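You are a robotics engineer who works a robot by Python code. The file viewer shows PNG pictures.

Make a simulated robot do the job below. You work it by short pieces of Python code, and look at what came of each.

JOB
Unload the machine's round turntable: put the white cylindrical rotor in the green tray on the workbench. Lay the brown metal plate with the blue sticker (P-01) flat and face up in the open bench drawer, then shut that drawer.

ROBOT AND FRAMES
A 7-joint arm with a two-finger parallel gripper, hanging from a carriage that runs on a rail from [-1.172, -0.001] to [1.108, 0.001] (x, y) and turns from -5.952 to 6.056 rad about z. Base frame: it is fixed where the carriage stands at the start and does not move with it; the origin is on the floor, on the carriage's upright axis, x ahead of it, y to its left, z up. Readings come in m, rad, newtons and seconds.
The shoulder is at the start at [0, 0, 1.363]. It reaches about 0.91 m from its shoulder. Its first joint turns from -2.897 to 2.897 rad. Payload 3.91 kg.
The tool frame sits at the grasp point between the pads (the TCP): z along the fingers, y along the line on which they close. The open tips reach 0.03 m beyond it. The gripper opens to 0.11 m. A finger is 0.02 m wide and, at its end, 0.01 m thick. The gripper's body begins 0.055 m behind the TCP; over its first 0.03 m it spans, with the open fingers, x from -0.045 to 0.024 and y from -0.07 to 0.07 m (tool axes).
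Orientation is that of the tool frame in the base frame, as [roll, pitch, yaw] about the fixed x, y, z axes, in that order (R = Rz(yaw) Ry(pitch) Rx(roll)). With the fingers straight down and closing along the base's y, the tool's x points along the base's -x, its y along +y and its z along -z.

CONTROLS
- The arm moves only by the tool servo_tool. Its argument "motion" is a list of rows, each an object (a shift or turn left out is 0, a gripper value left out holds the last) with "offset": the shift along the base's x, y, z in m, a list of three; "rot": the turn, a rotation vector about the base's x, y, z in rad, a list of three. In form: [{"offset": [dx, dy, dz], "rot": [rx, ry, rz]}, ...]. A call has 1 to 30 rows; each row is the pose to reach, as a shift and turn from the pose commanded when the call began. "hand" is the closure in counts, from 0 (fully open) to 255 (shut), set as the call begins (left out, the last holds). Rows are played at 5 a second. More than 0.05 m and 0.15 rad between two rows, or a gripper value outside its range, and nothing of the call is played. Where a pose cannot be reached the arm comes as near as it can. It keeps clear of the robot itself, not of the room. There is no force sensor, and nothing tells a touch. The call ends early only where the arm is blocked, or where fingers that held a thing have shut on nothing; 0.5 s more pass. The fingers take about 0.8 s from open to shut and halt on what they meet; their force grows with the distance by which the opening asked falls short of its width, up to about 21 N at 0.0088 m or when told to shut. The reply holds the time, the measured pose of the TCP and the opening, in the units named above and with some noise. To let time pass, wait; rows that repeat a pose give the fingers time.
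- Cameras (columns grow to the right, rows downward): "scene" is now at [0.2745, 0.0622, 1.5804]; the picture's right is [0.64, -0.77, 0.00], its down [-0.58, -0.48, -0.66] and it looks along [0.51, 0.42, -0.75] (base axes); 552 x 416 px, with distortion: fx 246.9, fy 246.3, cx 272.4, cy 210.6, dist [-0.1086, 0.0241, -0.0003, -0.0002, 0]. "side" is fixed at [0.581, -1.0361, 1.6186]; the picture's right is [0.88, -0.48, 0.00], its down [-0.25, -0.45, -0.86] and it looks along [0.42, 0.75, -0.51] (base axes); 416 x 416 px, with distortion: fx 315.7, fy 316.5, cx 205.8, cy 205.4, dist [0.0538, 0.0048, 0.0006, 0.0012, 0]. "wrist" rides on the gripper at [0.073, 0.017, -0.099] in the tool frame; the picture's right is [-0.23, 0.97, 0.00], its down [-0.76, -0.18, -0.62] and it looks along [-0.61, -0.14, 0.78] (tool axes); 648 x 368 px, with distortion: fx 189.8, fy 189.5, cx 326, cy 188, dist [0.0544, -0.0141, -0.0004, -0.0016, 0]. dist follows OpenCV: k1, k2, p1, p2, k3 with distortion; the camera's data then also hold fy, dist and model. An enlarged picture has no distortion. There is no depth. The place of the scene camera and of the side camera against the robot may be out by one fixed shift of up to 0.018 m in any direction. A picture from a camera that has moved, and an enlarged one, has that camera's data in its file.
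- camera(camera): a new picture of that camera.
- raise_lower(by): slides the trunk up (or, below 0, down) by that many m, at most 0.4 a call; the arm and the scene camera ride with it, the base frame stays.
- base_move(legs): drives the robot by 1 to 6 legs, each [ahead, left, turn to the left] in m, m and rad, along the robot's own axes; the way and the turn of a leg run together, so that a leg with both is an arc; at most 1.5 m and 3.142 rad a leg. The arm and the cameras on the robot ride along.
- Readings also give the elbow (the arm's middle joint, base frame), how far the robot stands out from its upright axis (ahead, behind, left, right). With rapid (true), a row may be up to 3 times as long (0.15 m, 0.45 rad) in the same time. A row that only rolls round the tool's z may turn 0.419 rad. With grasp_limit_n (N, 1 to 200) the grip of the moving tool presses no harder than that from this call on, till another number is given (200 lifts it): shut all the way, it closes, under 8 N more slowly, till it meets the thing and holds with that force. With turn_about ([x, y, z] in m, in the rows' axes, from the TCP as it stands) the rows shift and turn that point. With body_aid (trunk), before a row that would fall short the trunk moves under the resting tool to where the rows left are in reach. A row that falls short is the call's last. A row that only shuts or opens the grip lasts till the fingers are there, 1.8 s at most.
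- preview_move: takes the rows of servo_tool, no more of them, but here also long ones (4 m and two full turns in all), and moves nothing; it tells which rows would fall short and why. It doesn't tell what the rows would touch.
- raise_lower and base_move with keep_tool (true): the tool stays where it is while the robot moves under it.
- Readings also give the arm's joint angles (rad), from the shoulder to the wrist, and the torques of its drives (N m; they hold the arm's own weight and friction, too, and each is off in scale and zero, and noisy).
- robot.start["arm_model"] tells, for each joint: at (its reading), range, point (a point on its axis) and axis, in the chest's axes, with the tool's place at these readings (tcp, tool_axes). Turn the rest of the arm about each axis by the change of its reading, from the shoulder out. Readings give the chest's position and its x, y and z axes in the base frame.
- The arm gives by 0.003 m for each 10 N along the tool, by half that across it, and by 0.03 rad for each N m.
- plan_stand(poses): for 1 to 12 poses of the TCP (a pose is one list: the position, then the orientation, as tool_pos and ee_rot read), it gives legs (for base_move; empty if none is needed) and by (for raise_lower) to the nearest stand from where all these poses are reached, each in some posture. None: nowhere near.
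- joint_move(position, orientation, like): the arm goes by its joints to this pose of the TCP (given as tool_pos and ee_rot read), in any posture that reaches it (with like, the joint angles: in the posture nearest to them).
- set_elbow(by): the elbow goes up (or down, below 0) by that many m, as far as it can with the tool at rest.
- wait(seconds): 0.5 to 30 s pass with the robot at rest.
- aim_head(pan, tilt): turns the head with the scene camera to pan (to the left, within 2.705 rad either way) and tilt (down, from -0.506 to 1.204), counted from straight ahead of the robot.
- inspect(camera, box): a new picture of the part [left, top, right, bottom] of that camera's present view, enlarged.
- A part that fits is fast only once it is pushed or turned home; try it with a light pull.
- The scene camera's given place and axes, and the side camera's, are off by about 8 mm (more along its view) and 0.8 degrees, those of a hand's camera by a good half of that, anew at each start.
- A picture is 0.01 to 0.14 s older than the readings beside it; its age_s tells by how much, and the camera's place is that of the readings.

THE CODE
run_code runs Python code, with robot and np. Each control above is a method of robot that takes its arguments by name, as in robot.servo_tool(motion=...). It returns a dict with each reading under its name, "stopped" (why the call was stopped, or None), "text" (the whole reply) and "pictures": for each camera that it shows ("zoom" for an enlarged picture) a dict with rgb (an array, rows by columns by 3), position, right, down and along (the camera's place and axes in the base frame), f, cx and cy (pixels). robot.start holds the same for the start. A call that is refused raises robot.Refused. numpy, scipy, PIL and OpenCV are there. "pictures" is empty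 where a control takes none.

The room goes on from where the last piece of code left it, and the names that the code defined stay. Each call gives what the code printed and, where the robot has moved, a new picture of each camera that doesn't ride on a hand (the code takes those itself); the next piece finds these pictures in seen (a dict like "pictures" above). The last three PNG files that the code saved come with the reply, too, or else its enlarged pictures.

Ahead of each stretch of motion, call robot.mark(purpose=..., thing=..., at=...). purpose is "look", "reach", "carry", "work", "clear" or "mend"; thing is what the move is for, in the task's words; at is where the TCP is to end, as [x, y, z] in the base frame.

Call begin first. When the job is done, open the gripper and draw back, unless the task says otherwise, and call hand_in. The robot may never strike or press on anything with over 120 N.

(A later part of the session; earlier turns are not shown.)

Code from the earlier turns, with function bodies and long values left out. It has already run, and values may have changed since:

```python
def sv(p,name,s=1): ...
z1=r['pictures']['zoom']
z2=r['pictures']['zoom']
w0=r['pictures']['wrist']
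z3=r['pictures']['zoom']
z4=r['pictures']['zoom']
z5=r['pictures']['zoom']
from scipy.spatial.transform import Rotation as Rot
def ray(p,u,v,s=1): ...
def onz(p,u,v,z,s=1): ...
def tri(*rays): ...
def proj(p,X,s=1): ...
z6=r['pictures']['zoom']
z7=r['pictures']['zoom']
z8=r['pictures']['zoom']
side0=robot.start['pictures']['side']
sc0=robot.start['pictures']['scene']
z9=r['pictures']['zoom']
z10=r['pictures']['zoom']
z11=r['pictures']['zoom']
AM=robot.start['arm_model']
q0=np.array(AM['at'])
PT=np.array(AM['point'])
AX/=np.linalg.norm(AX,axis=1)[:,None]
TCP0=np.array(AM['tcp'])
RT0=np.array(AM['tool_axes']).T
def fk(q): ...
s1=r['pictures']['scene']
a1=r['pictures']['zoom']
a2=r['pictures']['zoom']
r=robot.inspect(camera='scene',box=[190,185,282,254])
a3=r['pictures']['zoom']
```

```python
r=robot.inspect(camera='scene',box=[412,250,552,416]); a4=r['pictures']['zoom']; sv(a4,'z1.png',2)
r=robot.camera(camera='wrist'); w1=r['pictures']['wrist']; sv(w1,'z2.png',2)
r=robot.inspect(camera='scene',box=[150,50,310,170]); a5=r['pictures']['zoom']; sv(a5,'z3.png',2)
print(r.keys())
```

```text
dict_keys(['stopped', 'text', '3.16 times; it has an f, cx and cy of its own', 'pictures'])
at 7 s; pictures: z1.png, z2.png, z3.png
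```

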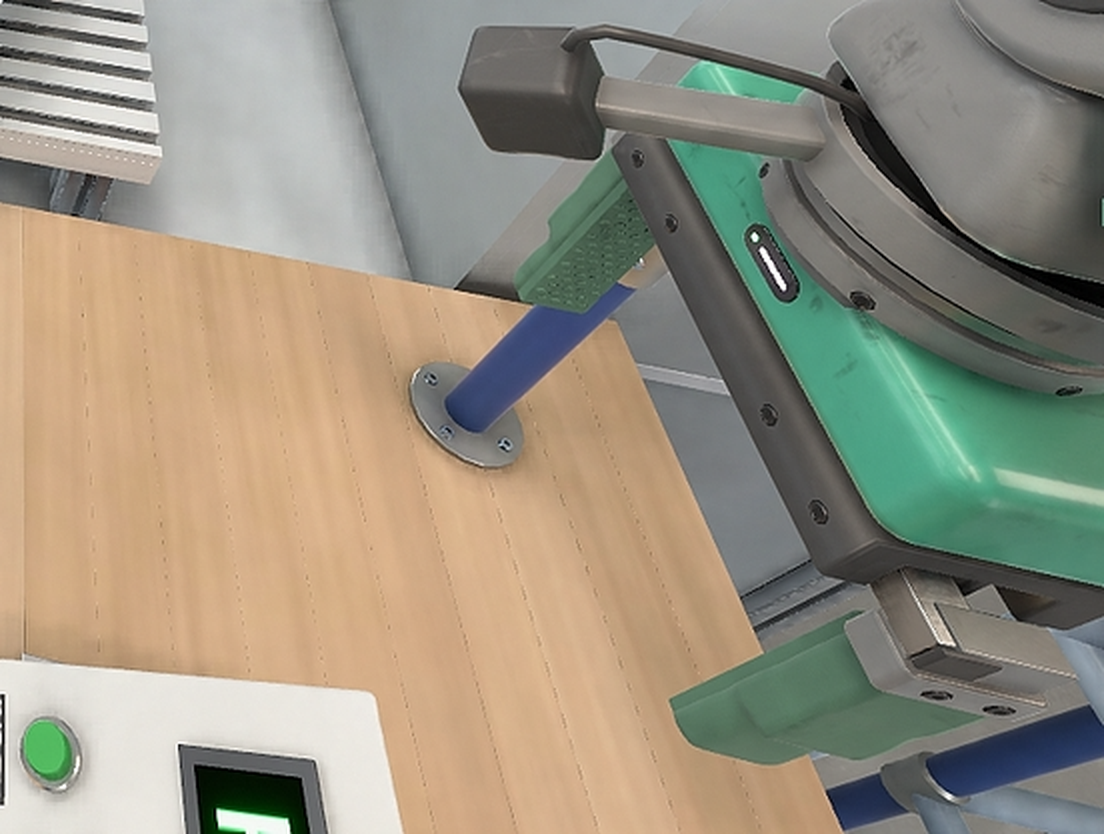

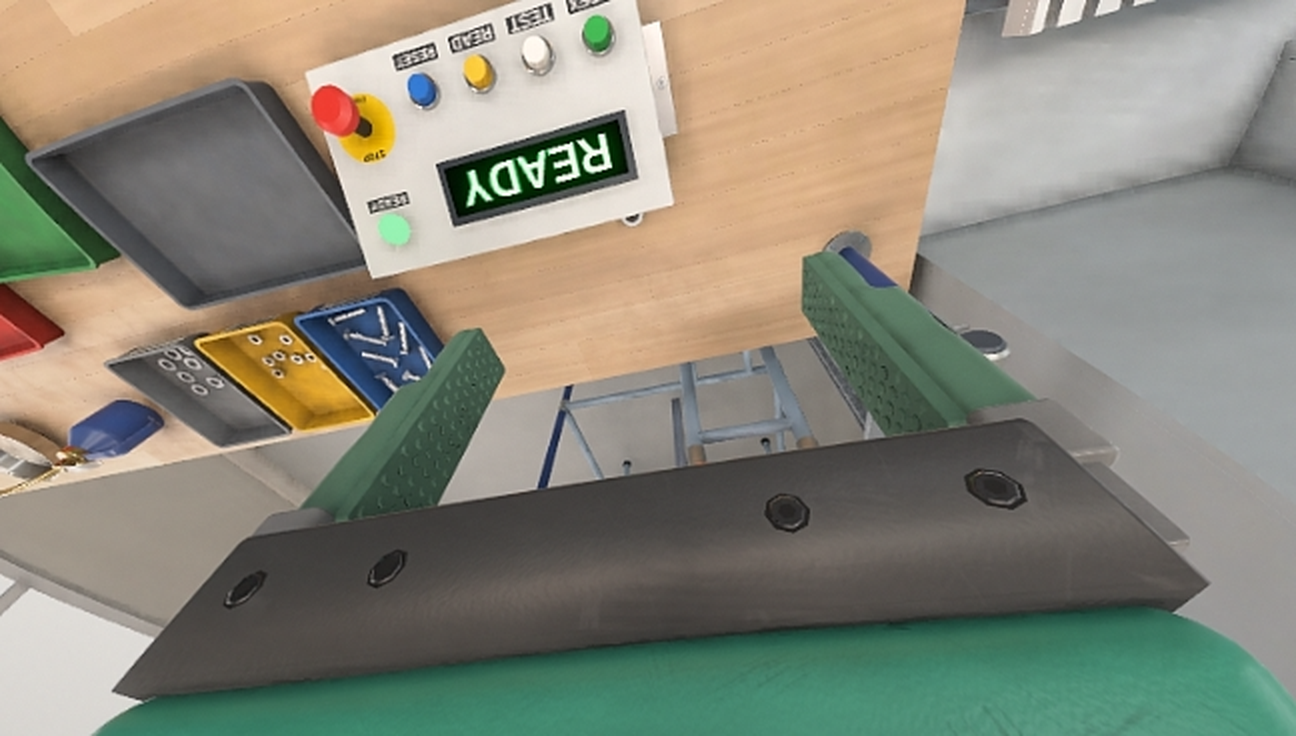

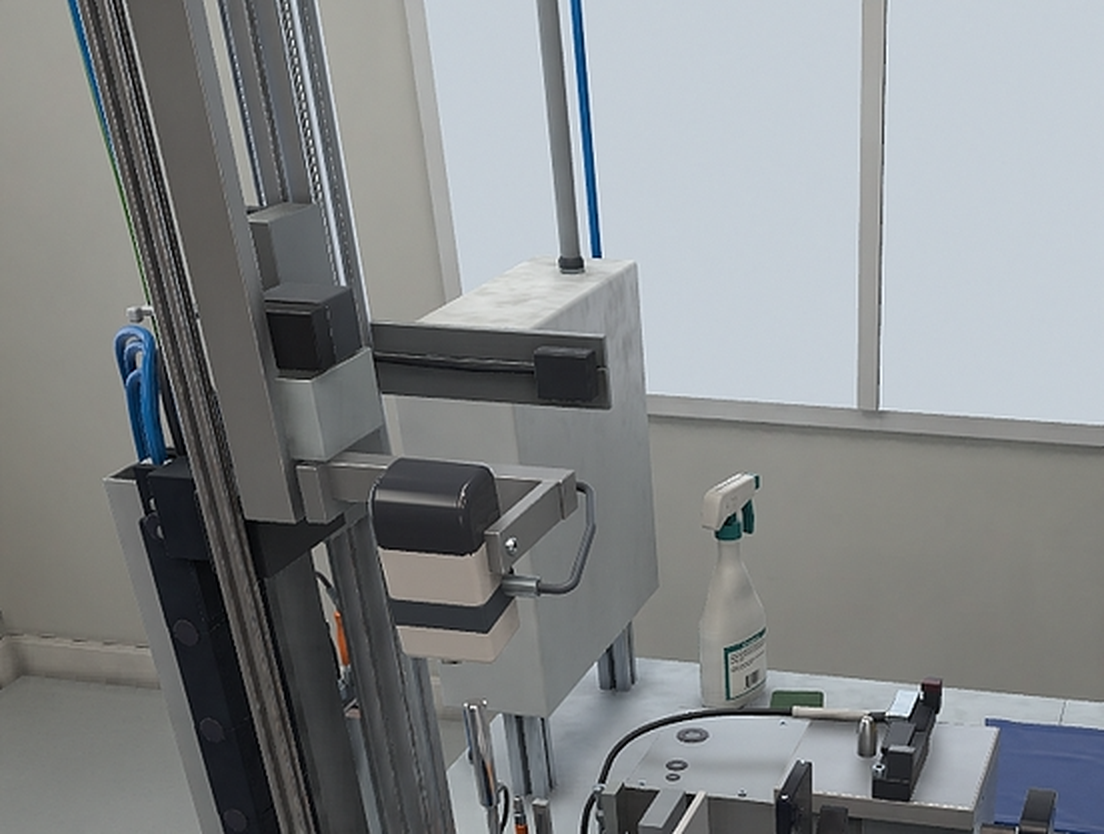

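```python
from scipy.optimize import least_squares
for p in (side0,z1,z2,z3,z4,z8,z9): p['cam']='side'
for p in (sc0,z5,z6,z7,z10,s1,a1,a2,a3,a4,a5): p['cam']='scene'
for p in (w0,w1,z11): p['cam']='wrist'
OBS={
'osens':[(z4,506,504,2.2),(z5,650,467,2),(a2,560,561,2)],
'scr1':[(z4,286,442,2.2),(z5,595,467,2),(a2,184,426,2)],
'scr2':[(z4,254,412,2.2),(z5,548,441,2),(a2,236,314,2)],
'obox':[(z4,614,147,2.2),(z5,427,205,2),(a1,969,130,2),(z11,1104,541,2)],
'holeL':[(z3,178,511,2.2),(a3,260,426,2)],
'holeR':[(z3,487,414,2.2),(a3,758,376,2)],
'knob':[(z3,312,492,2.2),(a3,360,499,2)],
'wst':[(z4,364,290,2.2),(a1,700,210,2)],
'scr3':[(z4,565,556,2.2),(z5,692,492,2),(a2,591,692,2)],
'scr4':[(z4,243,649,2.2),(a2,75,655,2)],
'bc1':[(z1,261,311,1),(s1,540,570,2)],
'bc2':[(z8,236,39,2.2),(z7,220,111,2),(a4,616,321,2),(z5,1008,415,2)],
'gbtn':[(z8,106,143,2.2),(z7,331,270,2),(a4,44,749,2),(w1,597,30,2)],
'glamp':[(z8,307,167,2.2),(z7,591,277,2),(w1,394,229,2)],
'cons1':[(z8,189,56,2.2),(z7,365,166,2),(a4,375,692,2),(w1,675,206,2)],
'cons2':[(z8,363,163,2.2),(z7,649,264,2),(w1,373,279,2)],
'gst':[(z2,218,225,1),(z6,604,402,2)],
'ghole':[(z2,248,192,1),(z6,579,311,2)],
'card':[(z2,264,260,1),(z6,709,438,2)],
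'dfront':[(z2,181,330,1),(z6,1016,759,2)],
'plank':[(z8,278,485,2.2),(z7,763,600,2)],
'yst':[(z2,142,117,1),(z11,231,290,2)],
'divtop':[(z3,208,255,2.2),(a3,557,25,2)],
'lab':[(z9,795,485,2.4),(z10,886,259,2)],
}
Tp=np.array([1.4288,0.281,1.2624]);Tr=Rot.from_euler('xyz',[-3.141,0.001,3.133]).as_matrix()
for t in [(0.01,0.055,0.03),(-0.01,0.055,0.03),(0.01,-0.055,0.03),(-0.01,-0.055,0.03)]:
    X=Tp+Tr@np.array(t);print(t,proj(a4,X,2),proj(w1,X,2))
CAMS=['side','scene','wrist']
def corr(p,th):
    i=CAMS.index(p['cam']);d=th[6*i:6*i+6]
    R=np.stack([p['right'],p['down'],p['along']],1)
    R2=R@Rot.from_rotvec(d[3:]).as_matrix()
    q=dict(p);q['position']=p['position']+R@d[:3]+(th[18:21] if i<2 else 0)
    q['right'],q['down'],q['along']=R2.T
    return q
KNOWN=[]
def BA():
    names=list(OBS)
    X0=np.array([tri(*[ray(*o) for o in OBS[n]])[0] for n in names])
    sig=np.array([.005,.005,.008,.009,.009,.009]*2+[.003,.003,.004,.005,.005,.005]+[.008]*3)
    def res(x):
        th=x[:21];X=x[21:].reshape(-1,3);out=list(th/sig)
        def add(p,u,v,s,Xi,sg):
            q=corr(p,th);o,d=ray(q,u,v,s);e=(Xi-o);e=e/np.linalg.norm(e)
            out.extend((e-d)/sg)
        for n,Xi in zip(names,X):
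            for (p,u,v,s) in OBS[n]: add(p,u,v,s,Xi,{'side':.0008,'scene':.0015,'wrist':.004}[p['cam']])
        for (p,u,v,s,Xi,sg) in KNOWN: add(p,u,v,s,Xi,sg)
        return np.array(out)
    sol=least_squares(res,np.r_[np.zeros(21),X0.ravel()],loss='soft_l1',x_scale=0.01)
    print('cost',sol.cost,sol.x[:21])
    return sol.x[:21],dict(zip(names,sol.x[21:].reshape(-1,3)))
TH,PTS=BA()
for n,x in PTS.items(): print(n,x)
```

```text
(0.01, 0.055, 0.03) [[498.6996 322.7211]] [[803.0632 263.4927]]
(-0.01, 0.055, 0.03) [[563.2206 335.8557]] [[802.104  313.0642]]
(0.01, -0.055, 0.03) [[633.5025 721.2355]] [[512.6302 325.7185]]
(-0.01, -0.055, 0.03) [[718.8651 743.2832]] [[534.2953 365.6541]]
cost 7.628364378164692 [-0.0018 -0.001   0.001   0.0058 -0.0036  0.0043 -0.0007 -0.0008 -0.0009
  0.0042  0.0075  0.0009  0.0012  0.0002  0.0016  0.0015 -0.0001  0.0018
 -0.012  -0.0103  0.0042]
osens [1.0695 0.6318 1.0347]
scr1 [0.9747 0.6119 1.0829]
scr2 [0.9751 0.6558 1.0844]
obox [1.2787 1.0649 1.0642]
holeL [0.8156 0.7205 1.0023]
holeR [0.9615 0.7765 1.003 ]
knob [0.8649 0.6842 1.0135]
wst [1.1141 0.9788 1.0334]
scr3 [1.0842 0.6019 1.0185]
scr4 [0.9421 0.5974 1.0048]
bc1 [1.063  0.6191 0.8133]
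bc2 [1.7691 0.6253 0.8031]
gbtn [1.3218 0.2566 0.8877]
glamp [1.4237 0.003  0.9422]
cons1 [1.4641 0.2963 0.9562]
cons2 [ 1.462  -0.0416  0.958 ]
gst [ 0.9347 -0.3516  0.6608]
ghole [ 1.0012 -0.3215  0.6607]
card [ 0.9661 -0.4249  0.6498]
dfront [ 0.7922 -0.5301  0.765 ]
plank [ 1.1903 -0.2819  0.8098]
yst [ 0.9268 -0.1073  0.6643]
divtop [0.8695 0.8663 1.0655]
lab [1.4629 1.1925 1.1025]
at 7 s; pictures: none, as the robot has not moved
```

```python
def C(p): return corr(p,TH)
for (a,b) in [((244,589),(819,511)),((387,568),(768,414)),((787,512),(671,222)),((995,488),(638,158)),((804,257),(535,303)),((803,307),(583,313)),((481,329),(670,700))]:
    X,e=tri(ray(C(w1),*a,2),ray(C(a4),*b,2));print(Tr.T@(X-Tp),e)
r=robot.inspect(camera='wrist',box=[190,100,470,260]); w1z=r['pictures']['zoom'];w1z['cam']='wrist'; sv(w1z,'z1.png',2)
r=robot.inspect(camera='side',box=[130,20,290,140]); z12=r['pictures']['zoom'];z12['cam']='side'; sv(z12,'z2.png',2.4)
print(Tr.T@(w1['position']-Tp))
```

```text
[ 0.0277 -0.0502 -0.075 ] [0.0022, 0.0022]
[ 0.0274 -0.0293 -0.0745] [0.002, 0.002]
[ 0.0229  0.0243 -0.0709] [0.0015, 0.0015]
[ 0.0176  0.0511 -0.0662] [0.0002, 0.0002]
[0.016  0.0491 0.0124] [0.0038, 0.0038]
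[-0.0049  0.0528  0.0202] [0.0026, 0.0026]
[ 0.0139 -0.0597  0.0192] [0.0018, 0.0018]
[ 0.073   0.0156 -0.0994]
at 7 s; pictures: z1.png, z2.png
```

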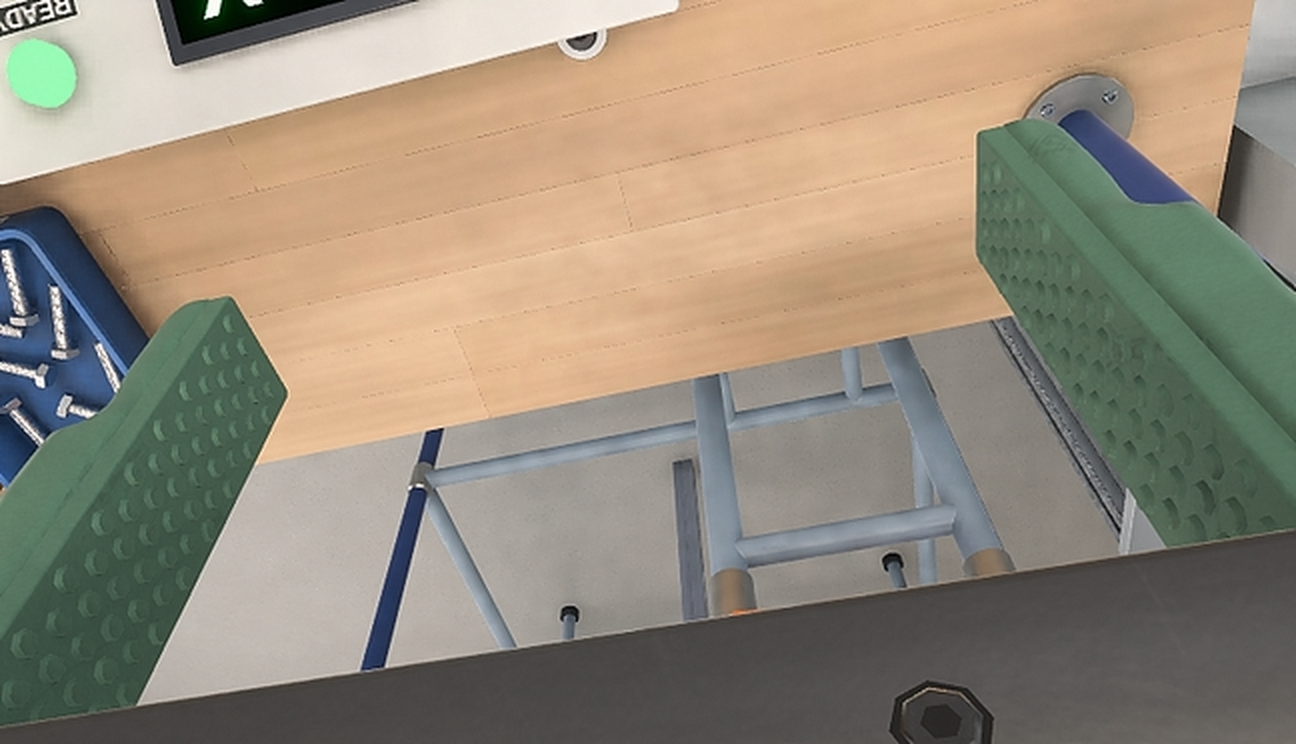

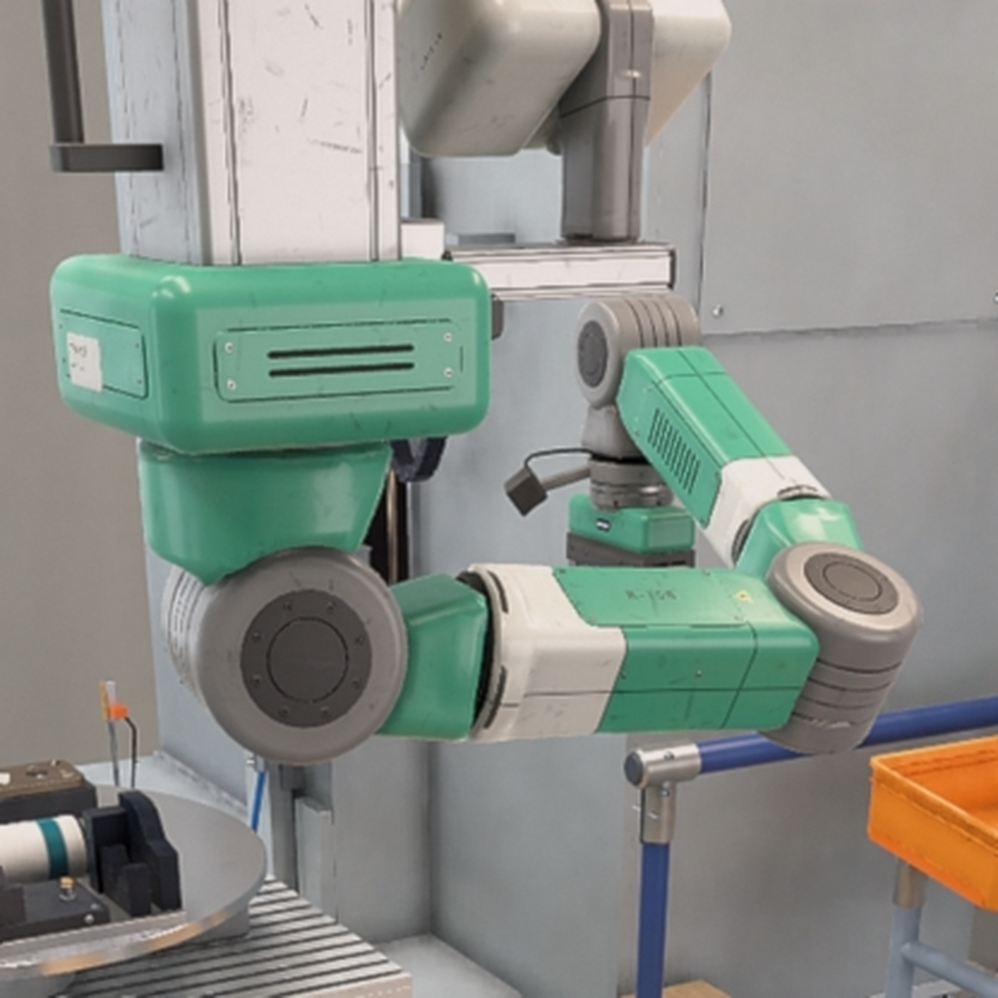

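```python
tips=[((977,133),(1,1)),((976,256),(-1,1)),((232,296),(1,-1)),((288,394),(-1,-1))]
def f(x):
    out=[]
    for (uv,(sx,sy)) in tips:
        X=Tp+Tr@(np.array([sx*x[3]/2,sy*0.1103/2,0])+x[:3]);out+=list(proj(w1z,X,2)[0]-uv)
    return out
s=least_squares(f,[0,0,.03,.02],x_scale=.01);print(s.x,s.fun)
```

```text
[ 0.0084 -0.0041  0.0173  0.0191] [ 0.3632  1.1115  0.0592  0.9871 -1.0537 -0.7893  0.6323 -1.6101]
at 7 s; pictures: none, as the robot has not moved
```

```python
KNOWN=[(w1z,*uv,2,Tp+Tr@np.array([sx*.0096,sy*.0551,.03]),.004) for uv,(sx,sy) in tips]
KNOWN+=[(a4,*uv,2,Tp+Tr@np.array([sx*.0096,sy*.0551,.03]),.004) for uv,(sx,sy) in [((528,302),(1,1)),((586,314),(-1,1)),((669,699),(1,-1))]]
for i,(a,b) in enumerate([((244,589),(819,511)),((387,568),(768,414)),((787,512),(671,222)),((995,488),(638,158))]): OBS['gs%d'%i]=[(w1,*a,2),(a4,*b,2)]
OBS['led']=[(z12,603,525,2.4),(a4,772,264,2)]
OBS['pb1']=[(w1z,1109,96,2),(a4,431,379,2)]
OBS['pb2']=[(w1z,1047,110,2),(a4,446,433,2)]
LEVEL=[('bc1','bc2'),('bc1','plank'),('holeL','holeR')]
def BA():
    names=list(OBS)
    X0=np.array([tri(*[ray(*o) for o in OBS[n]])[0] for n in names])
    sig=np.array([.005,.005,.014,.009,.009,.009]*2+[.003,.003,.009,.005,.005,.005]+[.008]*3)
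    def res(x):
        th=x[:21];X=x[21:].reshape(-1,3);out=list(th/sig)
        def add(p,u,v,s,Xi,sg):
            q=corr(p,th);o,d=ray(q,u,v,s);e=(Xi-o);e=e/np.linalg.norm(e)
            out.extend((e-d)/sg)
        for n,Xi in zip(names,X):
            for (p,u,v,s) in OBS[n]: add(p,u,v,s,Xi,{'side':.0008,'scene':.0015,'wrist':.004}[p['cam']])
        for (p,u,v,s,Xi,sg) in KNOWN: add(p,u,v,s,Xi,sg)
        for a,b in LEVEL: out.append((X[names.index(a),2]-X[names.index(b),2])/.001)
        return np.array(out)
    sol=least_squares(res,np.r_[np.zeros(21),X0.ravel()],loss='soft_l1',x_scale=0.01,max_nfev=30)
    print('cost',sol.cost,sol.x[:21])
    return sol.x[:21],dict(zip(names,sol.x[21:].reshape(-1,3)))
TH,PTS=BA()
for n,x in PTS.items(): print(n,x, Tr.T@(x-Tp) if n.startswith('gs') else '')
```

```text
cost 108.542073789001 [ 0.0011 -0.0013 -0.0003  0.0034 -0.0047  0.0005 -0.0035  0.0041  0.0049
  0.0054  0.0083 -0.0034  0.0044  0.0002  0.0082  0.002   0.001  -0.0019
 -0.0006 -0.0026 -0.0055]
osens [1.0796 0.6426 1.0182] 
scr1 [0.9842 0.6215 1.0669] 
scr2 [0.9845 0.6656 1.0683] 
obox [1.2882 1.0774 1.048 ] 
holeL [0.8262 0.7247 0.9891] 
holeR [0.9713 0.7817 0.9892] 
knob [0.8753 0.6893 0.9998] 
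wst [1.1227 0.9826 1.0204] 
scr3 [1.0944 0.6124 1.0022] 
scr4 [0.9525 0.6038 0.9908] 
bc1 [1.0736 0.6301 0.7928] 
bc2 [1.7935 0.6475 0.7813] 
gbtn [1.3313 0.2641 0.8755] 
glamp [1.4301 0.0037 0.9344] 
cons1 [1.4739 0.3053 0.9428] 
cons2 [ 1.4685 -0.0409  0.9501] 
gst [ 0.9513 -0.342   0.6408] [ 0.4728 -0.6267  0.6215]
ghole [ 1.0186 -0.3111  0.6401] 
card [ 0.9834 -0.4156  0.6295] 
dfront [ 0.8075 -0.5224  0.7469] 
plank [ 1.2081 -0.2714  0.7927] 
yst [ 0.9365 -0.1102  0.659 ] 
divtop [0.8794 0.8689 1.0526] 
lab [1.4958 1.2404 1.0759] 
gs0 [1.4023 0.2357 1.3322] [ 0.026  -0.0455 -0.0698]
gs1 [1.4027 0.256  1.3318] [ 0.0258 -0.0253 -0.0694]
gs2 [1.4053 0.3064 1.33  ] [ 0.0236  0.0252 -0.0676]
gs3 [1.4141 0.3336 1.3245] [ 0.015   0.0524 -0.0621]
led [1.417  0.2916 1.3401] 
pb1 [1.5849 0.514  0.8695] 
pb2 [1.5887 0.4843 0.8615]
at 7 s; pictures: none, as the robot has not moved
```

```python
for k in ('pb1','pb2','gs3'): OBS.pop(k)
def BA():
    names=list(OBS)
    X0=np.array([tri(*[ray(*o) for o in OBS[n]])[0] for n in names])
    sig=np.array([.005,.005,.014,.009,.009,.009]*2+[.003,.003,.009,.005,.005,.005]+[.008]*3)
    rows=[]
    for i,n in enumerate(names):
        for (p,u,v,s) in OBS[n]: rows.append((p,u,v,s,i,None,{'side':.0008,'scene':.0018,'wrist':.004}[p['cam']],n))
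    for (p,u,v,s,Xi,sg) in KNOWN: rows.append((p,u,v,s,-1,Xi,sg,'known'))
    Rm=np.array([np.stack([r[0]['right'],r[0]['down'],r[0]['along']],1) for r in rows])
    O=np.array([r[0]['position'] for r in rows]);D=np.array([ray(*r[:4])[1] for r in rows])
    ci=np.array([CAMS.index(r[0]['cam']) for r in rows]);pi=np.array([r[4] for r in rows]);sg=np.array([r[6] for r in rows])
    XK=np.array([r[5] if r[5] is not None else np.zeros(3) for r in rows])
    def res(x):
        th=x[:21];X=x[21:].reshape(-1,3);T=th[:18].reshape(3,6)[ci]
        o=O+np.einsum('nij,nj->ni',Rm,T[:,:3])+(ci<2)[:,None]*th[18:21]
        d=Rot.from_rotvec(np.einsum('nij,nj->ni',Rm,T[:,3:])).apply(D)
        Xi=np.where((pi>=0)[:,None],X[pi],XK);e=Xi-o;e/=np.linalg.norm(e,axis=1)[:,None]
        return np.r_[((e-d)/sg[:,None]).ravel(),th/sig,[(X[names.index(a),2]-X[names.index(b),2])/.0015 for a,b in LEVEL]]
    sol=least_squares(res,np.r_[np.zeros(21),X0.ravel()],method='lm')
    print('cost',sol.cost,sol.x[:21])
    e=np.linalg.norm(sol.fun[:3*len(rows)].reshape(-1,3),axis=1)
    print([(r[7],r[0]['cam'],round(x,1)) for r,x in zip(rows,e) if x>1.8])
    cov=np.linalg.inv(sol.jac.T@sol.jac);print('sd first pt',np.sqrt(np.diag(cov))[21:24])
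    return sol.x[:21],dict(zip(names,sol.x[21:].reshape(-1,3)))
TH,PTS=BA()
for n,x in PTS.items(): print(n,x, Tr.T@(x-Tp) if n.startswith('gs') else '')
```

```text
cost 13.761206777128118 [-0.0013  0.0008  0.0055  0.0073 -0.0036 -0.0013 -0.0018  0.0017  0.003
  0.0059  0.009  -0.0032  0.0054 -0.0014  0.0143  0.0057  0.0024  0.0018
 -0.0073 -0.008  -0.007 ]
[]
sd first pt [0.0021 0.0028 0.0026]
osens [1.0742 0.6356 1.0211] 
scr1 [0.9793 0.6156 1.0688] 
scr2 [0.9794 0.6596 1.0702] 
obox [1.2822 1.0695 1.0511] 
holeL [0.8203 0.7244 0.9874] 
holeR [0.966  0.7819 0.9877] 
knob [0.8696 0.6885 0.9984] 
wst [1.1181 0.9849 1.019 ] 
scr3 [1.0889 0.6057 1.005 ] 
scr4 [0.947  0.6016 0.9903] 
bc1 [1.069  0.6253 0.7974] 
bc2 [1.7704 0.6274 0.7963] 
gbtn [1.3273 0.261  0.8761] 
glamp [1.4297 0.0079 0.9314] 
cons1 [1.4688 0.3007 0.9453] 
cons2 [ 1.468  -0.0365  0.9472] 
gst [ 0.9434 -0.3483  0.6487] [ 0.4806 -0.6331  0.6136]
ghole [ 1.0098 -0.318   0.6488] 
card [ 0.975  -0.4214  0.6381] 
dfront [ 0.8011 -0.527   0.7524] 
plank [ 1.1981 -0.2774  0.7978] 
yst [ 0.9356 -0.1022  0.6495] 
divtop [0.8734 0.8713 1.0502] 
lab [1.4643 1.1953 1.0905] 
gs0 [1.4053 0.2353 1.3254] [ 0.0231 -0.0459 -0.063 ]
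gs1 [1.4055 0.2561 1.3253] [ 0.023  -0.0252 -0.0629]
gs2 [1.4061 0.3065 1.325 ] [ 0.0228  0.0252 -0.0627]
led [1.4047 0.2803 1.3493]
at 7 s; pictures: none, as the robot has not moved
```

```python
A1,A2,A3,Z3,Z4,Z5,Z1=[C(p) for p in (a1,a2,a3,z3,z4,z5,z1)]
zp=0.9875
print('plate top edge far',[onz(A3,*uv,zp,2) for uv in [(325,297),(775,358)]])
print('plate top edge near',[onz(A3,*uv,zp,2) for uv in [(245,446),(590,497)]])
print('plate left edge',[onz(A3,*uv,zp,2) for uv in [(295,306),(222,420)]])
print('sticker',onz(A3,516,400,zp,2))
o,d=ray(A3,580,517,2); y=onz(A3,580,496,zp,2)[1]; print('table z',o+d*(y-o[1])/d[1])
zt=0.9765
rim=np.array([onz(A1,*uv,zt,2)[:2] for uv in [(76,420),(100,530),(160,620),(300,708),(560,749),(800,707),(950,620),(1020,520),(1034,420),(990,312),(900,232),(120,300),(220,212),(400,147)]])
s=least_squares(lambda c:np.linalg.norm(rim-c[:2],axis=1)-c[2],[1,.85,.3]);print('turntable',s.x,s.fun.round(3));TC=s.x[:2]
# rotor
sil=[(A2,390,154,2),(A2,700,199,2),(A2,825,215,2),(A2,410,356,2),(A2,730,402,2),(Z4,285,399,2.2),(Z4,510,366,2.2),(Z4,520,497,2.2),(Z5,505,395,2),(Z5,552,370,2),(Z5,572,443,2)]
def f(x):
    c=np.array([1.05,x[0],x[1]]);a=np.array([np.cos(x[2]),np.sin(x[2]),0]);out=[]
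    for p in sil:
        o,d=ray(*p);n=np.cross(a,d);n/=np.linalg.norm(n);out.append(abs((c-o)@n)-x[3])
    return out
s=least_squares(f,[.77,1.01,0,.033]);print('rotor',s.x,s.fun.round(4))
for uv in [(340,262),(843,240),(836,320)]: print(onz(A2,*uv,s.x[1],2))
print('left block far top corner',tri(ray(A2,207,270,2),ray(Z4,208,408,2.2)))
print('small block top right',tri(ray(A2,398,315,2),ray(Z4,333,413,2.2)))
print('V left far',tri(ray(A2,410,404,2),ray(Z4,362,467,2.2)))
print('right block top L far',tri(ray(A2,755,317,2),ray(Z4,540,355,2.2)), tri(ray(A2,740,372,2),ray(Z4,555,367,2.2)))
print('right tall',tri(ray(A2,886,305,2),ray(Z4,614,318,2.2)),tri(ray(A2,958,314,2),ray(Z4,652,311,2.2)))
print('black base far right', onz(A2,688,475,1.004,2), 'silver far',onz(A2,725,498,0.989,2))
o,d=ray(A3,360,499,2);o2,d2=ray(A3,413,499,2);print('knob r',np.linalg.norm(d-d2)*np.linalg.norm(PTS['knob']-o))
print('overhang',tri(ray(C(a5),450,661,2),ray(C(z9),380,458,2.4)),tri(ray(C(a5),593,530,2),ray(C(z9),432,410,2.4)),tri(ray(C(a5),485,632,2),ray(C(z9),405,436,2.4)))
```

```text
plate top edge far [array([0.8157, 0.7891, 0.9875]), array([0.9687, 0.7917, 0.9875])]
plate top edge near [array([0.8204, 0.7139, 0.9875]), array([0.9318, 0.7153, 0.9875])]
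plate left edge [array([0.808 , 0.7825, 0.9875]), array([0.8083, 0.7238, 0.9875])]
sticker [0.8946 0.7534 0.9875]
table z [0.928  0.7151 0.9787]
turntable [1.0486 0.8521 0.2848] [-0.002 -0.002  0.003  0.005 -0.001 -0.002 -0.002 -0.002  0.     0.003
  0.001 -0.     0.001 -0.001]
rotor [0.7629 1.0096 0.0072 0.0295] [ 0.0005 -0.0002  0.0002  0.0007  0.0003  0.0001 -0.0006 -0.0004  0.0004
 -0.0004 -0.0007]
[0.9796 0.755  1.0096]
[1.1281 0.7997 1.0096]
[1.1313 0.762  1.0096]
left block far top corner (array([0.9648, 0.6789, 1.0673]), [0.001, 0.001])
small block top right (array([1.0177, 0.6839, 1.0562]), [0.0002, 0.0002])
V left far (array([1.0239, 0.6716, 1.0351]), [0.0001, 0.0001])
right block top L far (array([1.1147, 0.696 , 1.0639]), [0.0002, 0.0002]) (array([1.1141, 0.6729, 1.0646]), [0.0007, 0.0007])
right tall (array([1.1496, 0.6952, 1.0756]), [0.0002, 0.0002]) (array([1.1682, 0.6966, 1.0754]), [0.0007, 0.0007])
black base far right [1.0991 0.6927 1.004 ] silver far [1.109  0.7011 0.989 ]
knob r 0.015495724397765915
overhang (array([0.8286, 0.8015, 1.2597]), [0.0008, 0.0008]) (array([0.8962, 0.8507, 1.3055]), [0.0092, 0.0092]) (array([0.8564, 0.7887, 1.2825]), [0.0005, 0.0005])
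at 7 s; pictures: none, as the robot has not moved
```

```python
RD=np.diag([-1.,1,-1])
def Rx(a): return Rot.from_euler('x',a,degrees=True).as_matrix()
def Ry(a): return Rot.from_euler('y',a,degrees=True).as_matrix()
def Rz(a): return Rot.from_euler('z',a,degrees=True).as_matrix()
def eul(R): return Rot.from_matrix(R).as_euler('xyz')
RC=np.array([1.055,0.763,1.009])
for th in (15,16,17,18,20):
    R=Rx(th)@RD;p=RC-0.018*R[:,2]
    r=robot.plan_stand(poses=[list(map(float,np.r_[p,eul(R)]))]);print(th,p-0.205*R[:,2],r['text'])
R=Rx(22)@RD;p=RC-0.018*R[:,2]
for th in (20,21,22,23):
    R=Rx(th)@RD;p=RC-0.018*R[:,2]
    r=robot.preview_move(motion=[{'offset':list(map(float,p-Tp)),'rot':list(map(float,Rot.from_matrix(R@Tr.T).as_rotvec()))}]);print(th,np.linalg.norm(p-0.205*R[:,2]-[1.0193,0,1.363]),r['text'])
```

```text
15 [1.055  0.7053 1.2244] legs: None
by: None
16 [1.055  0.7015 1.2234] legs: None
by: None
17 [1.055  0.6978 1.2223] legs: None
by: None
18 [1.055  0.6941 1.2211] legs: None
by: None
20 [1.055  0.6867 1.2186] legs: None
by: None
20 0.702664421702422 every row is in reach
21 0.6993848593217823 every row is in reach
22 0.6961487770436211 every row is in reach
23 0.6929577766032157 every row is in reach
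at 7 s; pictures: scene, side
```

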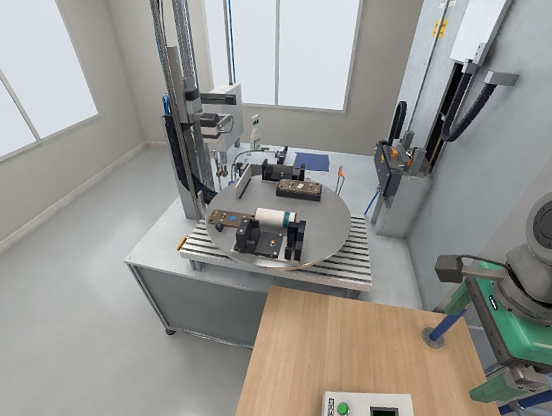

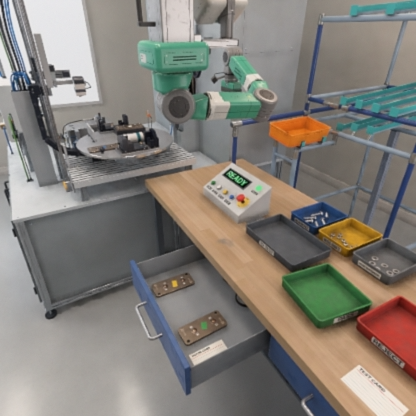

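```python
for th in (0,8,12,15,17,18,18.5,19,19.5):
    R=Rx(th)@RD;p=RC-0.018*R[:,2]
    r=robot.preview_move(motion=[{'offset':list(map(float,p-Tp)),'rot':list(map(float,Rot.from_matrix(R@Tr.T).as_rotvec()))}]);print(th,np.linalg.norm(p-0.205*R[:,2]-[1.0193,0,1.363]),r['text'])
```

```text
0 0.7749867676289706 would fall short: row 1 (row 1: the arm is stretched; short by 0.097 m and 0.0 rad; no clear posture reaches the last pose from here; with body_aid the robot looks for a place from which the rows are in reach)
8 0.7448360076716872 would fall short: row 1 (row 1: the arm is stretched; short by 0.058 m and 0.017 rad; no clear posture reaches the last pose from here; with body_aid the robot looks for a place from which the rows are in reach)
12 0.7302757709549468 would fall short: row 1 (row 1: the arm is stretched; short by 0.035 m and 0.017 rad; no clear posture reaches the last pose from here; it does with the tool turned by [0.524, 0.0, 0.0] rad about the base axes; with body_aid the robot looks for a place from which the rows are in reach)
15 0.7196587062155776 would fall short: row 1 (row 1: the arm is stretched; short by 0.019 m and 0.0 rad; the last pose is in reach with the trunk moved by -0.15 m; with body_aid the robot looks for a place from which the rows are in reach)
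17 0.7127480365008341 would fall short: row 1 (row 1: the arm is stretched; short by 0.008 m and 0.0 rad; the last pose is in reach with the trunk moved by -0.05 m; with body_aid the robot looks for a place from which the rows are in reach)
18 0.7093476001435757 every row is in reach
18.5 0.7076617963802233 would fall short: row 1 (row 1: the arm is stretched; short by 0.005 m and 0.0 rad; the last pose is in reach with the trunk moved by -0.05 m; with body_aid the robot looks for a place from which the rows are in reach)
19 0.7059858662782251 every row is in reach
19.5 0.7043200084030474 every row is in reach
at 7 s; pictures: scene, side
```

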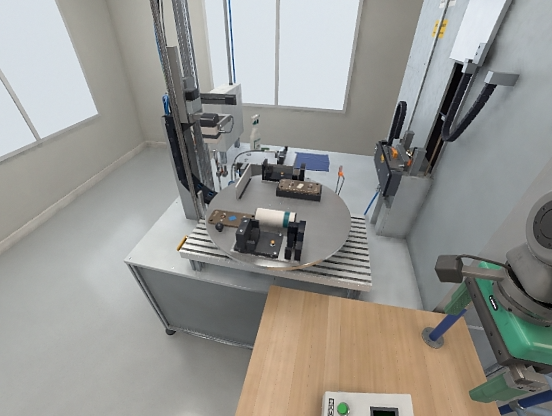

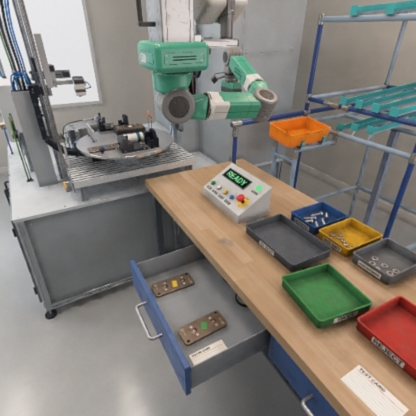

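```python
from scipy.interpolate import CubicSpline, PchipInterpolator
from scipy.spatial.transform import Slerp
ST={}
def sync(r):
    ST['p']=np.array(r['tool_pos'],float);ST['R']=Rot.from_euler('xyz',r['ee_rot']).as_matrix();ST['r']=r
def path(wps,v=0.042,w=0.13,n=None,lin=False):
    P=np.array([ST['p']]+[np.array(x[0],float) for x in wps]);Rs=Rot.from_matrix([ST['R']]+[x[1] for x in wps])
    dl=np.maximum(np.linalg.norm(np.diff(P,axis=0),axis=1)/v,(Rs[1:]*Rs[:-1].inv()).magnitude()/w)+1e-6
    s=np.r_[0,np.cumsum(dl)]
    fp=(lambda t:np.array([np.interp(t,s,P[:,i]) for i in range(3)]).T) if lin else PchipInterpolator(s,P)
    fr=Slerp(s,Rs)
    N=n or int(np.ceil(s[-1]))+1
    while True:
        sp=np.minimum(1,np.minimum(np.arange(N)+1,N-np.arange(N))/2.2)
        t=np.clip(np.r_[0,np.cumsum(sp)]/sp.sum()*s[-1],0,s[-1])
        pp=fp(t);rr=fr(t)
        if np.linalg.norm(np.diff(pp,axis=0),axis=1).max()<0.049 and (rr[1:]*rr[:-1].inv()).magnitude().max()<0.147: break
        N+=1
    return list(zip(pp[1:],rr[1:].as_matrix()))
def rows(ps):
    return [{'offset':[float(x) for x in p-ST['p']],'rot':[float(x) for x in Rot.from_matrix(R@ST['R'].T).as_rotvec()]} for p,R in ps]
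def prev(ps):
    k=int(np.ceil(len(ps)/30)); ps=ps[::-1][::k][::-1]
    t=robot.preview_move(motion=rows(ps))['text'];print('preview:',t);return t.startswith('every')
def show(r):
    print('stopped',r['stopped'],'| t',r['time'],'pos',r['tool_pos'],'rot',r['ee_rot'],'w',r['gripper_width'],'\n q',r['joint angles'],'tau',r['joint torques'],'\n elbow',r['elbow'],'chest',r['chest position'])
    for k in r:
        if k not in robot.start: print(' ',k,':',r[k])
def play(ps,**kw):
    for i in range(0,len(ps),30):
        c=ps[i:i+30]
        r=robot.servo_tool(motion=rows(c),**kw);ST['r']=r;show(r)
        ep=np.array(r['tool_pos'])-c[-1][0];er=(Rot.from_euler('xyz',r['ee_rot'])*Rot.from_matrix(c[-1][1]).inv()).as_rotvec()
        print(' err',ep,er)
        if r['stopped'] or np.linalg.norm(ep)>0.012: print(r['text']);sync(r);return r
        ST['p'],ST['R']=c[-1]
    return r
robot.mark(purpose='reach',thing='white cylindrical rotor',at=[1.055,0.757,1.026])
r=robot.raise_lower(by=-0.115);show(r);sync(r)
RG_=Rx(18)@RD
pre=RC-0.115*RG_[:,2]
ps=path([([1.17,0.54,1.185],Rx(11)@RD),([1.06,0.69,1.17],RG_),(pre,RG_)])
print(len(ps))
if prev(ps): r=play(ps,hand=62)
r=robot.camera(camera='wrist'); w2=r['pictures']['wrist'];w2['cam']='wrist'; sv(w2,'z1.png',2)
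```

```text
stopped None | t 8.9 pos [1.4288, 0.2806, 1.1485] rot [-3.141, 0.001, 3.133] w 0.1103 
 q [0.173, 1.421, -1.15, 1.745, 1.485, -2.011, 1.52] tau [2.24, 18.83, 9.62, -0.15, 0.09, -0.24, 0.23] 
 elbow [1.3724, -0.0275, 1.2089] chest [1.0194, 0.0022, 1.2481]
16
preview: every row is in reach
stopped None | t 13.2 pos [1.0568, 0.7306, 1.119] rot [2.829, 0.001, 3.139] w 0.0832 
 q [-1.114, 1.648, -1.506, 0.824, 1.473, -1.377, 1.941] tau [1.31, 25.49, 8.1, -1.48, 0.07, 0.03, 0.15] 
 elbow [1.1439, 0.3339, 1.2791] chest [1.0195, -0.0, 1.2463]
  joints allow a turn about the tool's z of : [1.047, -4.887]
 err [0.0018 0.0031 0.0006] [-0.0016 -0.001  -0.0026]
at 13 s; pictures: scene, side, z1.png
```

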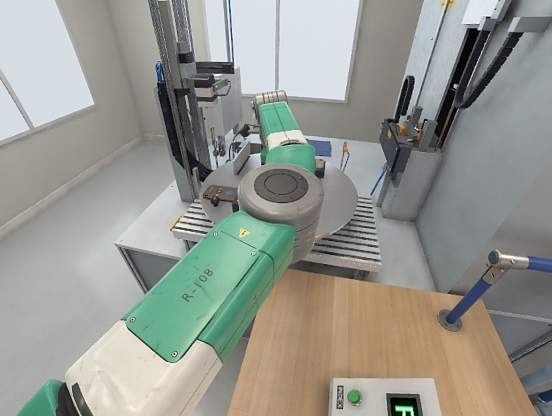

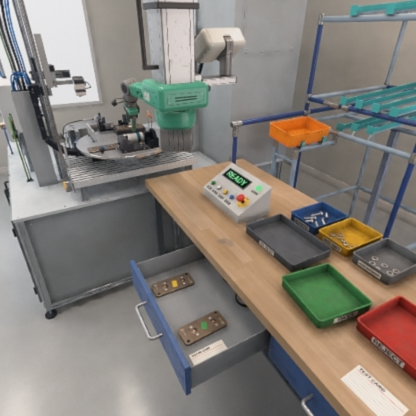

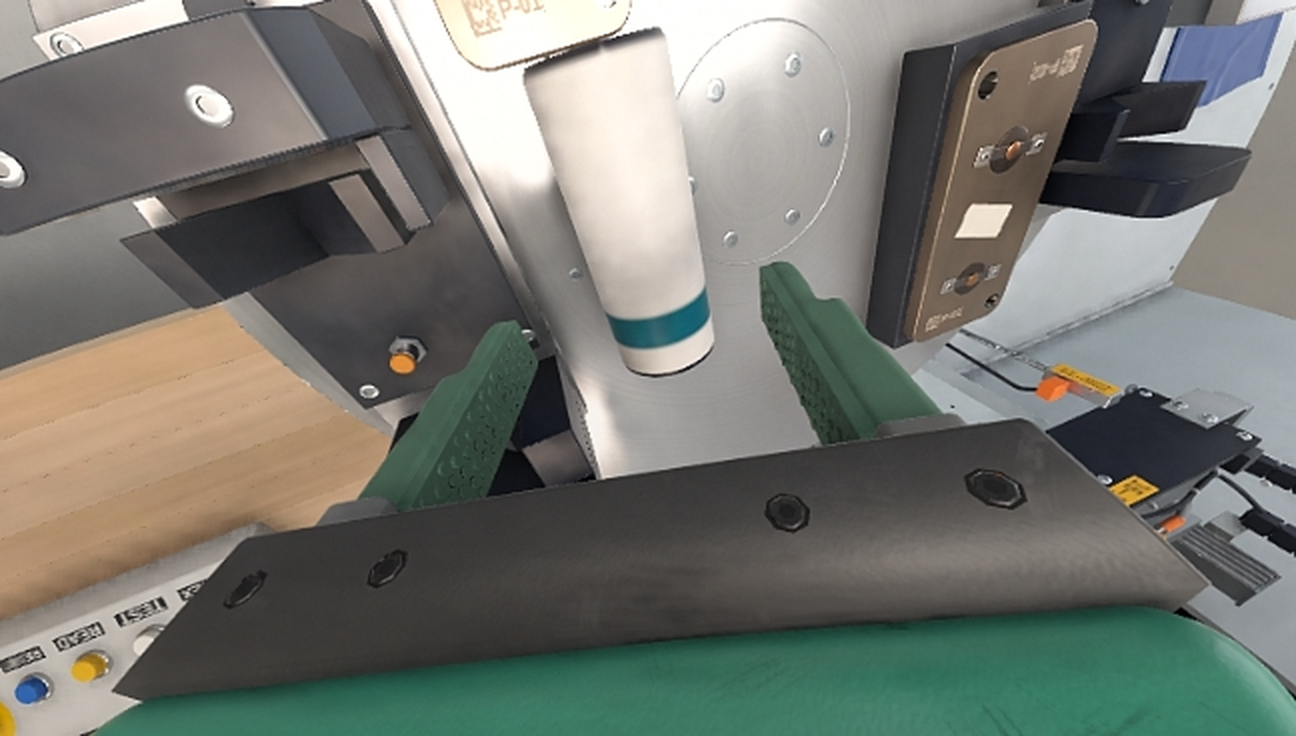

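```python
new={'osens':(402,363),'scr1':(3,168),'scr2':(209,104),'scr3':(368,392),'wst':(982,221),'holeR':(609,1),'obox':(1053,388)}
for n,uv in new.items(): print(n,proj(C(w2),PTS[n],2),uv)
for n in ('osens','scr2','scr3','wst','obox'): OBS[n].append((w2,*new[n],2))
OBS['h1']=[(w2,793,64,2),(a2,526,125,2)];OBS['h2']=[(w2,826,136,2),(a2,650,103,2)];OBS['h3']=[(w2,793,216,2),(a2,751,157,2)];OBS['h4']=[(w2,575,273,2),(a2,628,444,2)]
LEVEL+=[('h1','h4'),('h1','h3')]
TH,PTS=BA()
for n in ('osens','scr1','scr2','holeL','holeR','knob','h1','h2','h3','h4','bc1','card','gst'): print(n,PTS[n])
A1,A2,A3,Z3,Z4,Z5,Z1,W2=[C(p) for p in (a1,a2,a3,z3,z4,z5,z1,w2)]
sil=[(A2,390,154,2),(A2,700,199,2),(A2,825,215,2),(A2,410,356,2),(A2,730,402,2),(Z4,285,399,2.2),(Z4,510,366,2.2),(Z4,520,497,2.2),(Z5,505,395,2),(Z5,552,370,2),(Z5,572,443,2),(W2,526,90,2),(W2,610,322,2),(W2,667,45,2),(W2,708,300,2)]
def f(x):
    c=np.array([1.05,x[0],x[1]]);a=np.array([np.cos(x[2]),np.sin(x[2]),0]);out=[]
    for p in sil:
        o,d=ray(*p);n=np.cross(a,d);n/=np.linalg.norm(n);out.append(abs((c-o)@n)-x[3])
    return out
s=least_squares(f,[.77,1.01,0,.033]);print('rotor',s.x,s.fun.round(4))
print('ends',onz(W2,590,47,1.038,2),onz(W2,665,376,1.038,2))
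print('small block',onz(W2,390,135,1.056,2),onz(W2,432,222,1.056,2))
```

```text
osens [[401.2499 367.2855]] (402, 363)
scr1 [[ -4.5829 176.4023]] (3, 168)
scr2 [[196.2034 116.1663]] (209, 104)
scr3 [[366.5832 393.9634]] (368, 392)
wst [[984.7    222.7888]] (982, 221)
holeR [[605.8796  -7.9071]] (609, 1)
obox [[1050.7988  392.1415]] (1053, 388)
cost 15.705175050535253 [ 0.0006  0.0014  0.0022  0.0069 -0.0034 -0.0023 -0.0006  0.0023  0.0014
  0.0052  0.0085 -0.0042  0.0053 -0.0013  0.0143  0.0067  0.0033  0.0022
 -0.0095 -0.0069 -0.007 ]
[]
sd first pt [0.001  0.001  0.0014]
osens [1.0729 0.6366 1.0197]
scr1 [0.9779 0.6165 1.0676]
scr2 [0.9779 0.6624 1.0679]
holeL [0.8185 0.7251 0.9859]
holeR [0.9644 0.7829 0.9862]
knob [0.8679 0.6892 0.997 ]
h1 [1.0088 0.8765 0.976 ]
h2 [1.0476 0.8998 0.975 ]
h3 [1.0868 0.8771 0.9759]
h4 [1.0738 0.7293 0.9762]
bc1 [1.068  0.6258 0.7958]
card [ 0.9743 -0.4232  0.6366]
gst [ 0.9426 -0.3499  0.6472]
rotor [0.7663 1.0068 0.0086 0.0296] [ 0.0002 -0.0006 -0.0002  0.0012  0.0008  0.0006 -0.     -0.0009  0.0004
 -0.0005 -0.0006 -0.0003 -0.0004  0.0001  0.0001]
ends [0.9834 0.7592 1.038 ] [1.1241 0.7546 1.038 ]
small block [0.9914 0.6921 1.056 ] [1.0151 0.6898 1.056 ]
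at 13 s; pictures: none, as the robot has not moved
```

```python
ST['p']=ST['p']+np.array([0.001,0.002,0.0003])
RC=np.array([1.055,0.766,1.006])
g=RC-0.018*RG_[:,2]
robot.mark(purpose='reach',thing='white cylindrical rotor',at=[float(x) for x in g])
ps=path([(g,RG_)],v=0.018)
if prev(ps): r=play(ps,hand=74)
r=robot.camera(camera='wrist'); w3=r['pictures']['wrist'];w3['cam']='wrist'; sv(w3,'z1.png',2)
```

```text
preview: every row is in reach
stopped None | t 15.1 pos [1.0571, 0.7573, 1.024] rot [2.829, -0.002, 3.141] w 0.0778 
 q [-1.262, 1.508, -1.497, 0.538, 1.407, -1.25, 1.805] tau [1.99, 25.3, 5.49, -0.51, 0.0, -0.05, 0.24] 
 elbow [1.0932, 0.348, 1.2283] chest [1.0195, 0.0001, 1.2464]
  joints allow a turn about the tool's z of : [1.222, -4.712]
 err [ 0.0021 -0.0031  0.0009] [-0.0016  0.002  -0.0006]
at 15 s; pictures: scene, side, z1.png
```

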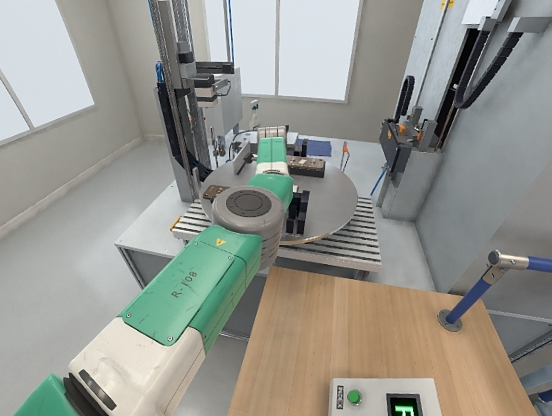

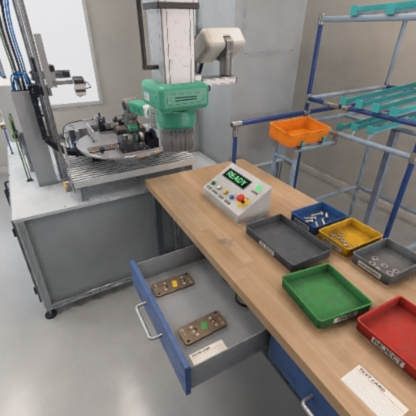

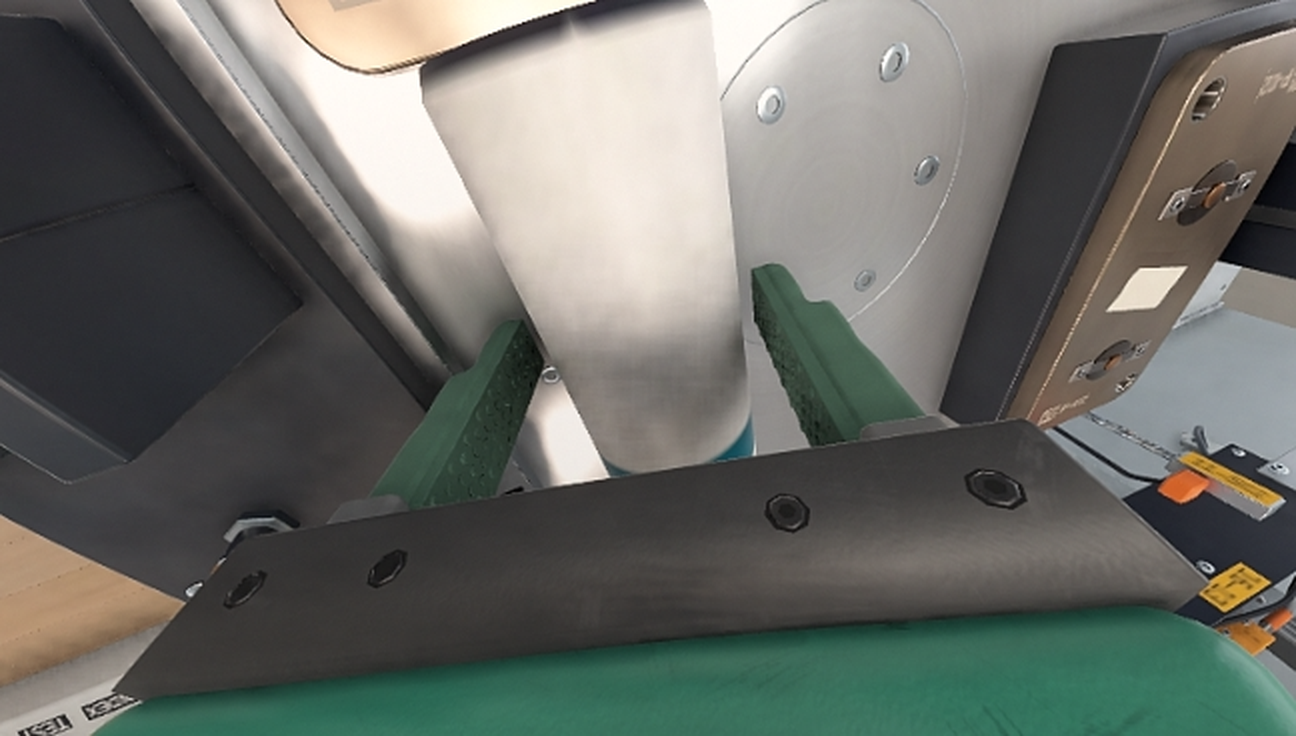

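```python
r=play([(ST['p'],ST['R'])],hand=255)
if 0.052<r['gripper_width']<0.066:
    robot.mark(purpose='carry',thing='white cylindrical rotor',at=[1.056,0.72,1.17])
    ps=path([(g+np.array([0,-0.012,0.07]),RG_),(g+np.array([0,-0.04,0.15]),RG_)],v=0.028)
    if prev(ps): r=play(ps)
r=robot.camera(camera='wrist'); w4=r['pictures']['wrist'];w4['cam']='wrist'; sv(w4,'z1.png',2)
Z8=C(z8)
print('tray far corner',tri(ray(Z8,607,497,2.2),ray(C(z7),1033,551,2)))
for n,uv in dict(a=(404,553),b=(610,494),c=(798,662),d=(566,750)).items(): print('tray',n,onz(Z8,*uv,0.835,2.2))
print('bottom',onz(Z8,566,778,0.796,2.2))
```

```text
stopped None | t 16.1 pos [1.0552, 0.7578, 1.0245] rot [2.817, 0.0, 3.14] w 0.0599 
 q [-1.246, 1.508, -1.501, 0.569, 1.398, -1.241, 1.822] tau [1.16, 23.38, 5.53, -0.5, 0.51, -0.84, 0.11] 
 elbow [1.0992, 0.3445, 1.2273] chest [1.0187, 0.0017, 1.2476]
  joints allow a turn about the tool's z of : [1.222, -4.712]
 err [ 0.0002 -0.0026  0.0014] [ 0.0104 -0.     -0.0016]
preview: every row is in reach
stopped stopped in row 5: the held thing left the tool; the commanded pose is now the measured one | t 17.4 pos [1.0545, 0.7432, 1.1128] rot [2.826, 0.0, 3.14] w 0.0 
 q [-1.166, 1.642, -1.508, 0.733, 1.47, -1.367, 1.901] tau [1.39, 25.83, 7.76, -1.64, 0.1, -0.04, 0.16] 
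 elbow [1.1271, 0.3427, 1.2738] chest [1.0188, 0.0004, 1.2481]
  joints allow a turn about the tool's z of : [1.047, -4.887]
  stopped in row 5 : the held thing left the tool; the commanded pose is now the measured one
 err [-0.0005  0.0228 -0.0603] [ 0.0014 -0.     -0.0016]
time: 17.4
tool_pos: [1.0545, 0.7432, 1.1128]
ee_rot: [2.826, 0.0, 3.14]
gripper_width: 0.0
joint angles: [-1.166, 1.642, -1.508, 0.733, 1.47, -1.367, 1.901]
joint torques: [1.39, 25.83, 7.76, -1.64, 0.1, -0.04, 0.16]
elbow: [1.1271, 0.3427, 1.2738]
joints allow a turn about the tool's z of: [1.047, -4.887]
trunk travel left (down, up): [-0.17, 0.41]
robot x, y, heading: [1.0196, -0.0025, -0.01]
stands out: [0.292, 0.094, 0.777, 0.094]
chest position: [1.0188, 0.0004, 1.2481]
chest axes: [[1.0, -0.008, 0.0], [0.008, 1.0, -0.0002], [0.0, 0.0002, 1.0]]
head pan, tilt: [1.799, 0.681]
stopped in row 5: the held thing left the tool; the commanded pose is now the measured one
tray far corner (array([ 1.3981, -0.4629,  0.838 ]), [0.0007, 0.0007])
tray a [ 1.2072 -0.4313  0.835 ]
tray b [ 1.4075 -0.4586  0.835 ]
tray c [ 1.3842 -0.6582  0.835 ]
tray d [ 1.1768 -0.6347  0.835 ]
bottom [ 1.1893 -0.6318  0.796 ]
at 17 s; pictures: scene, side, z1.png
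```

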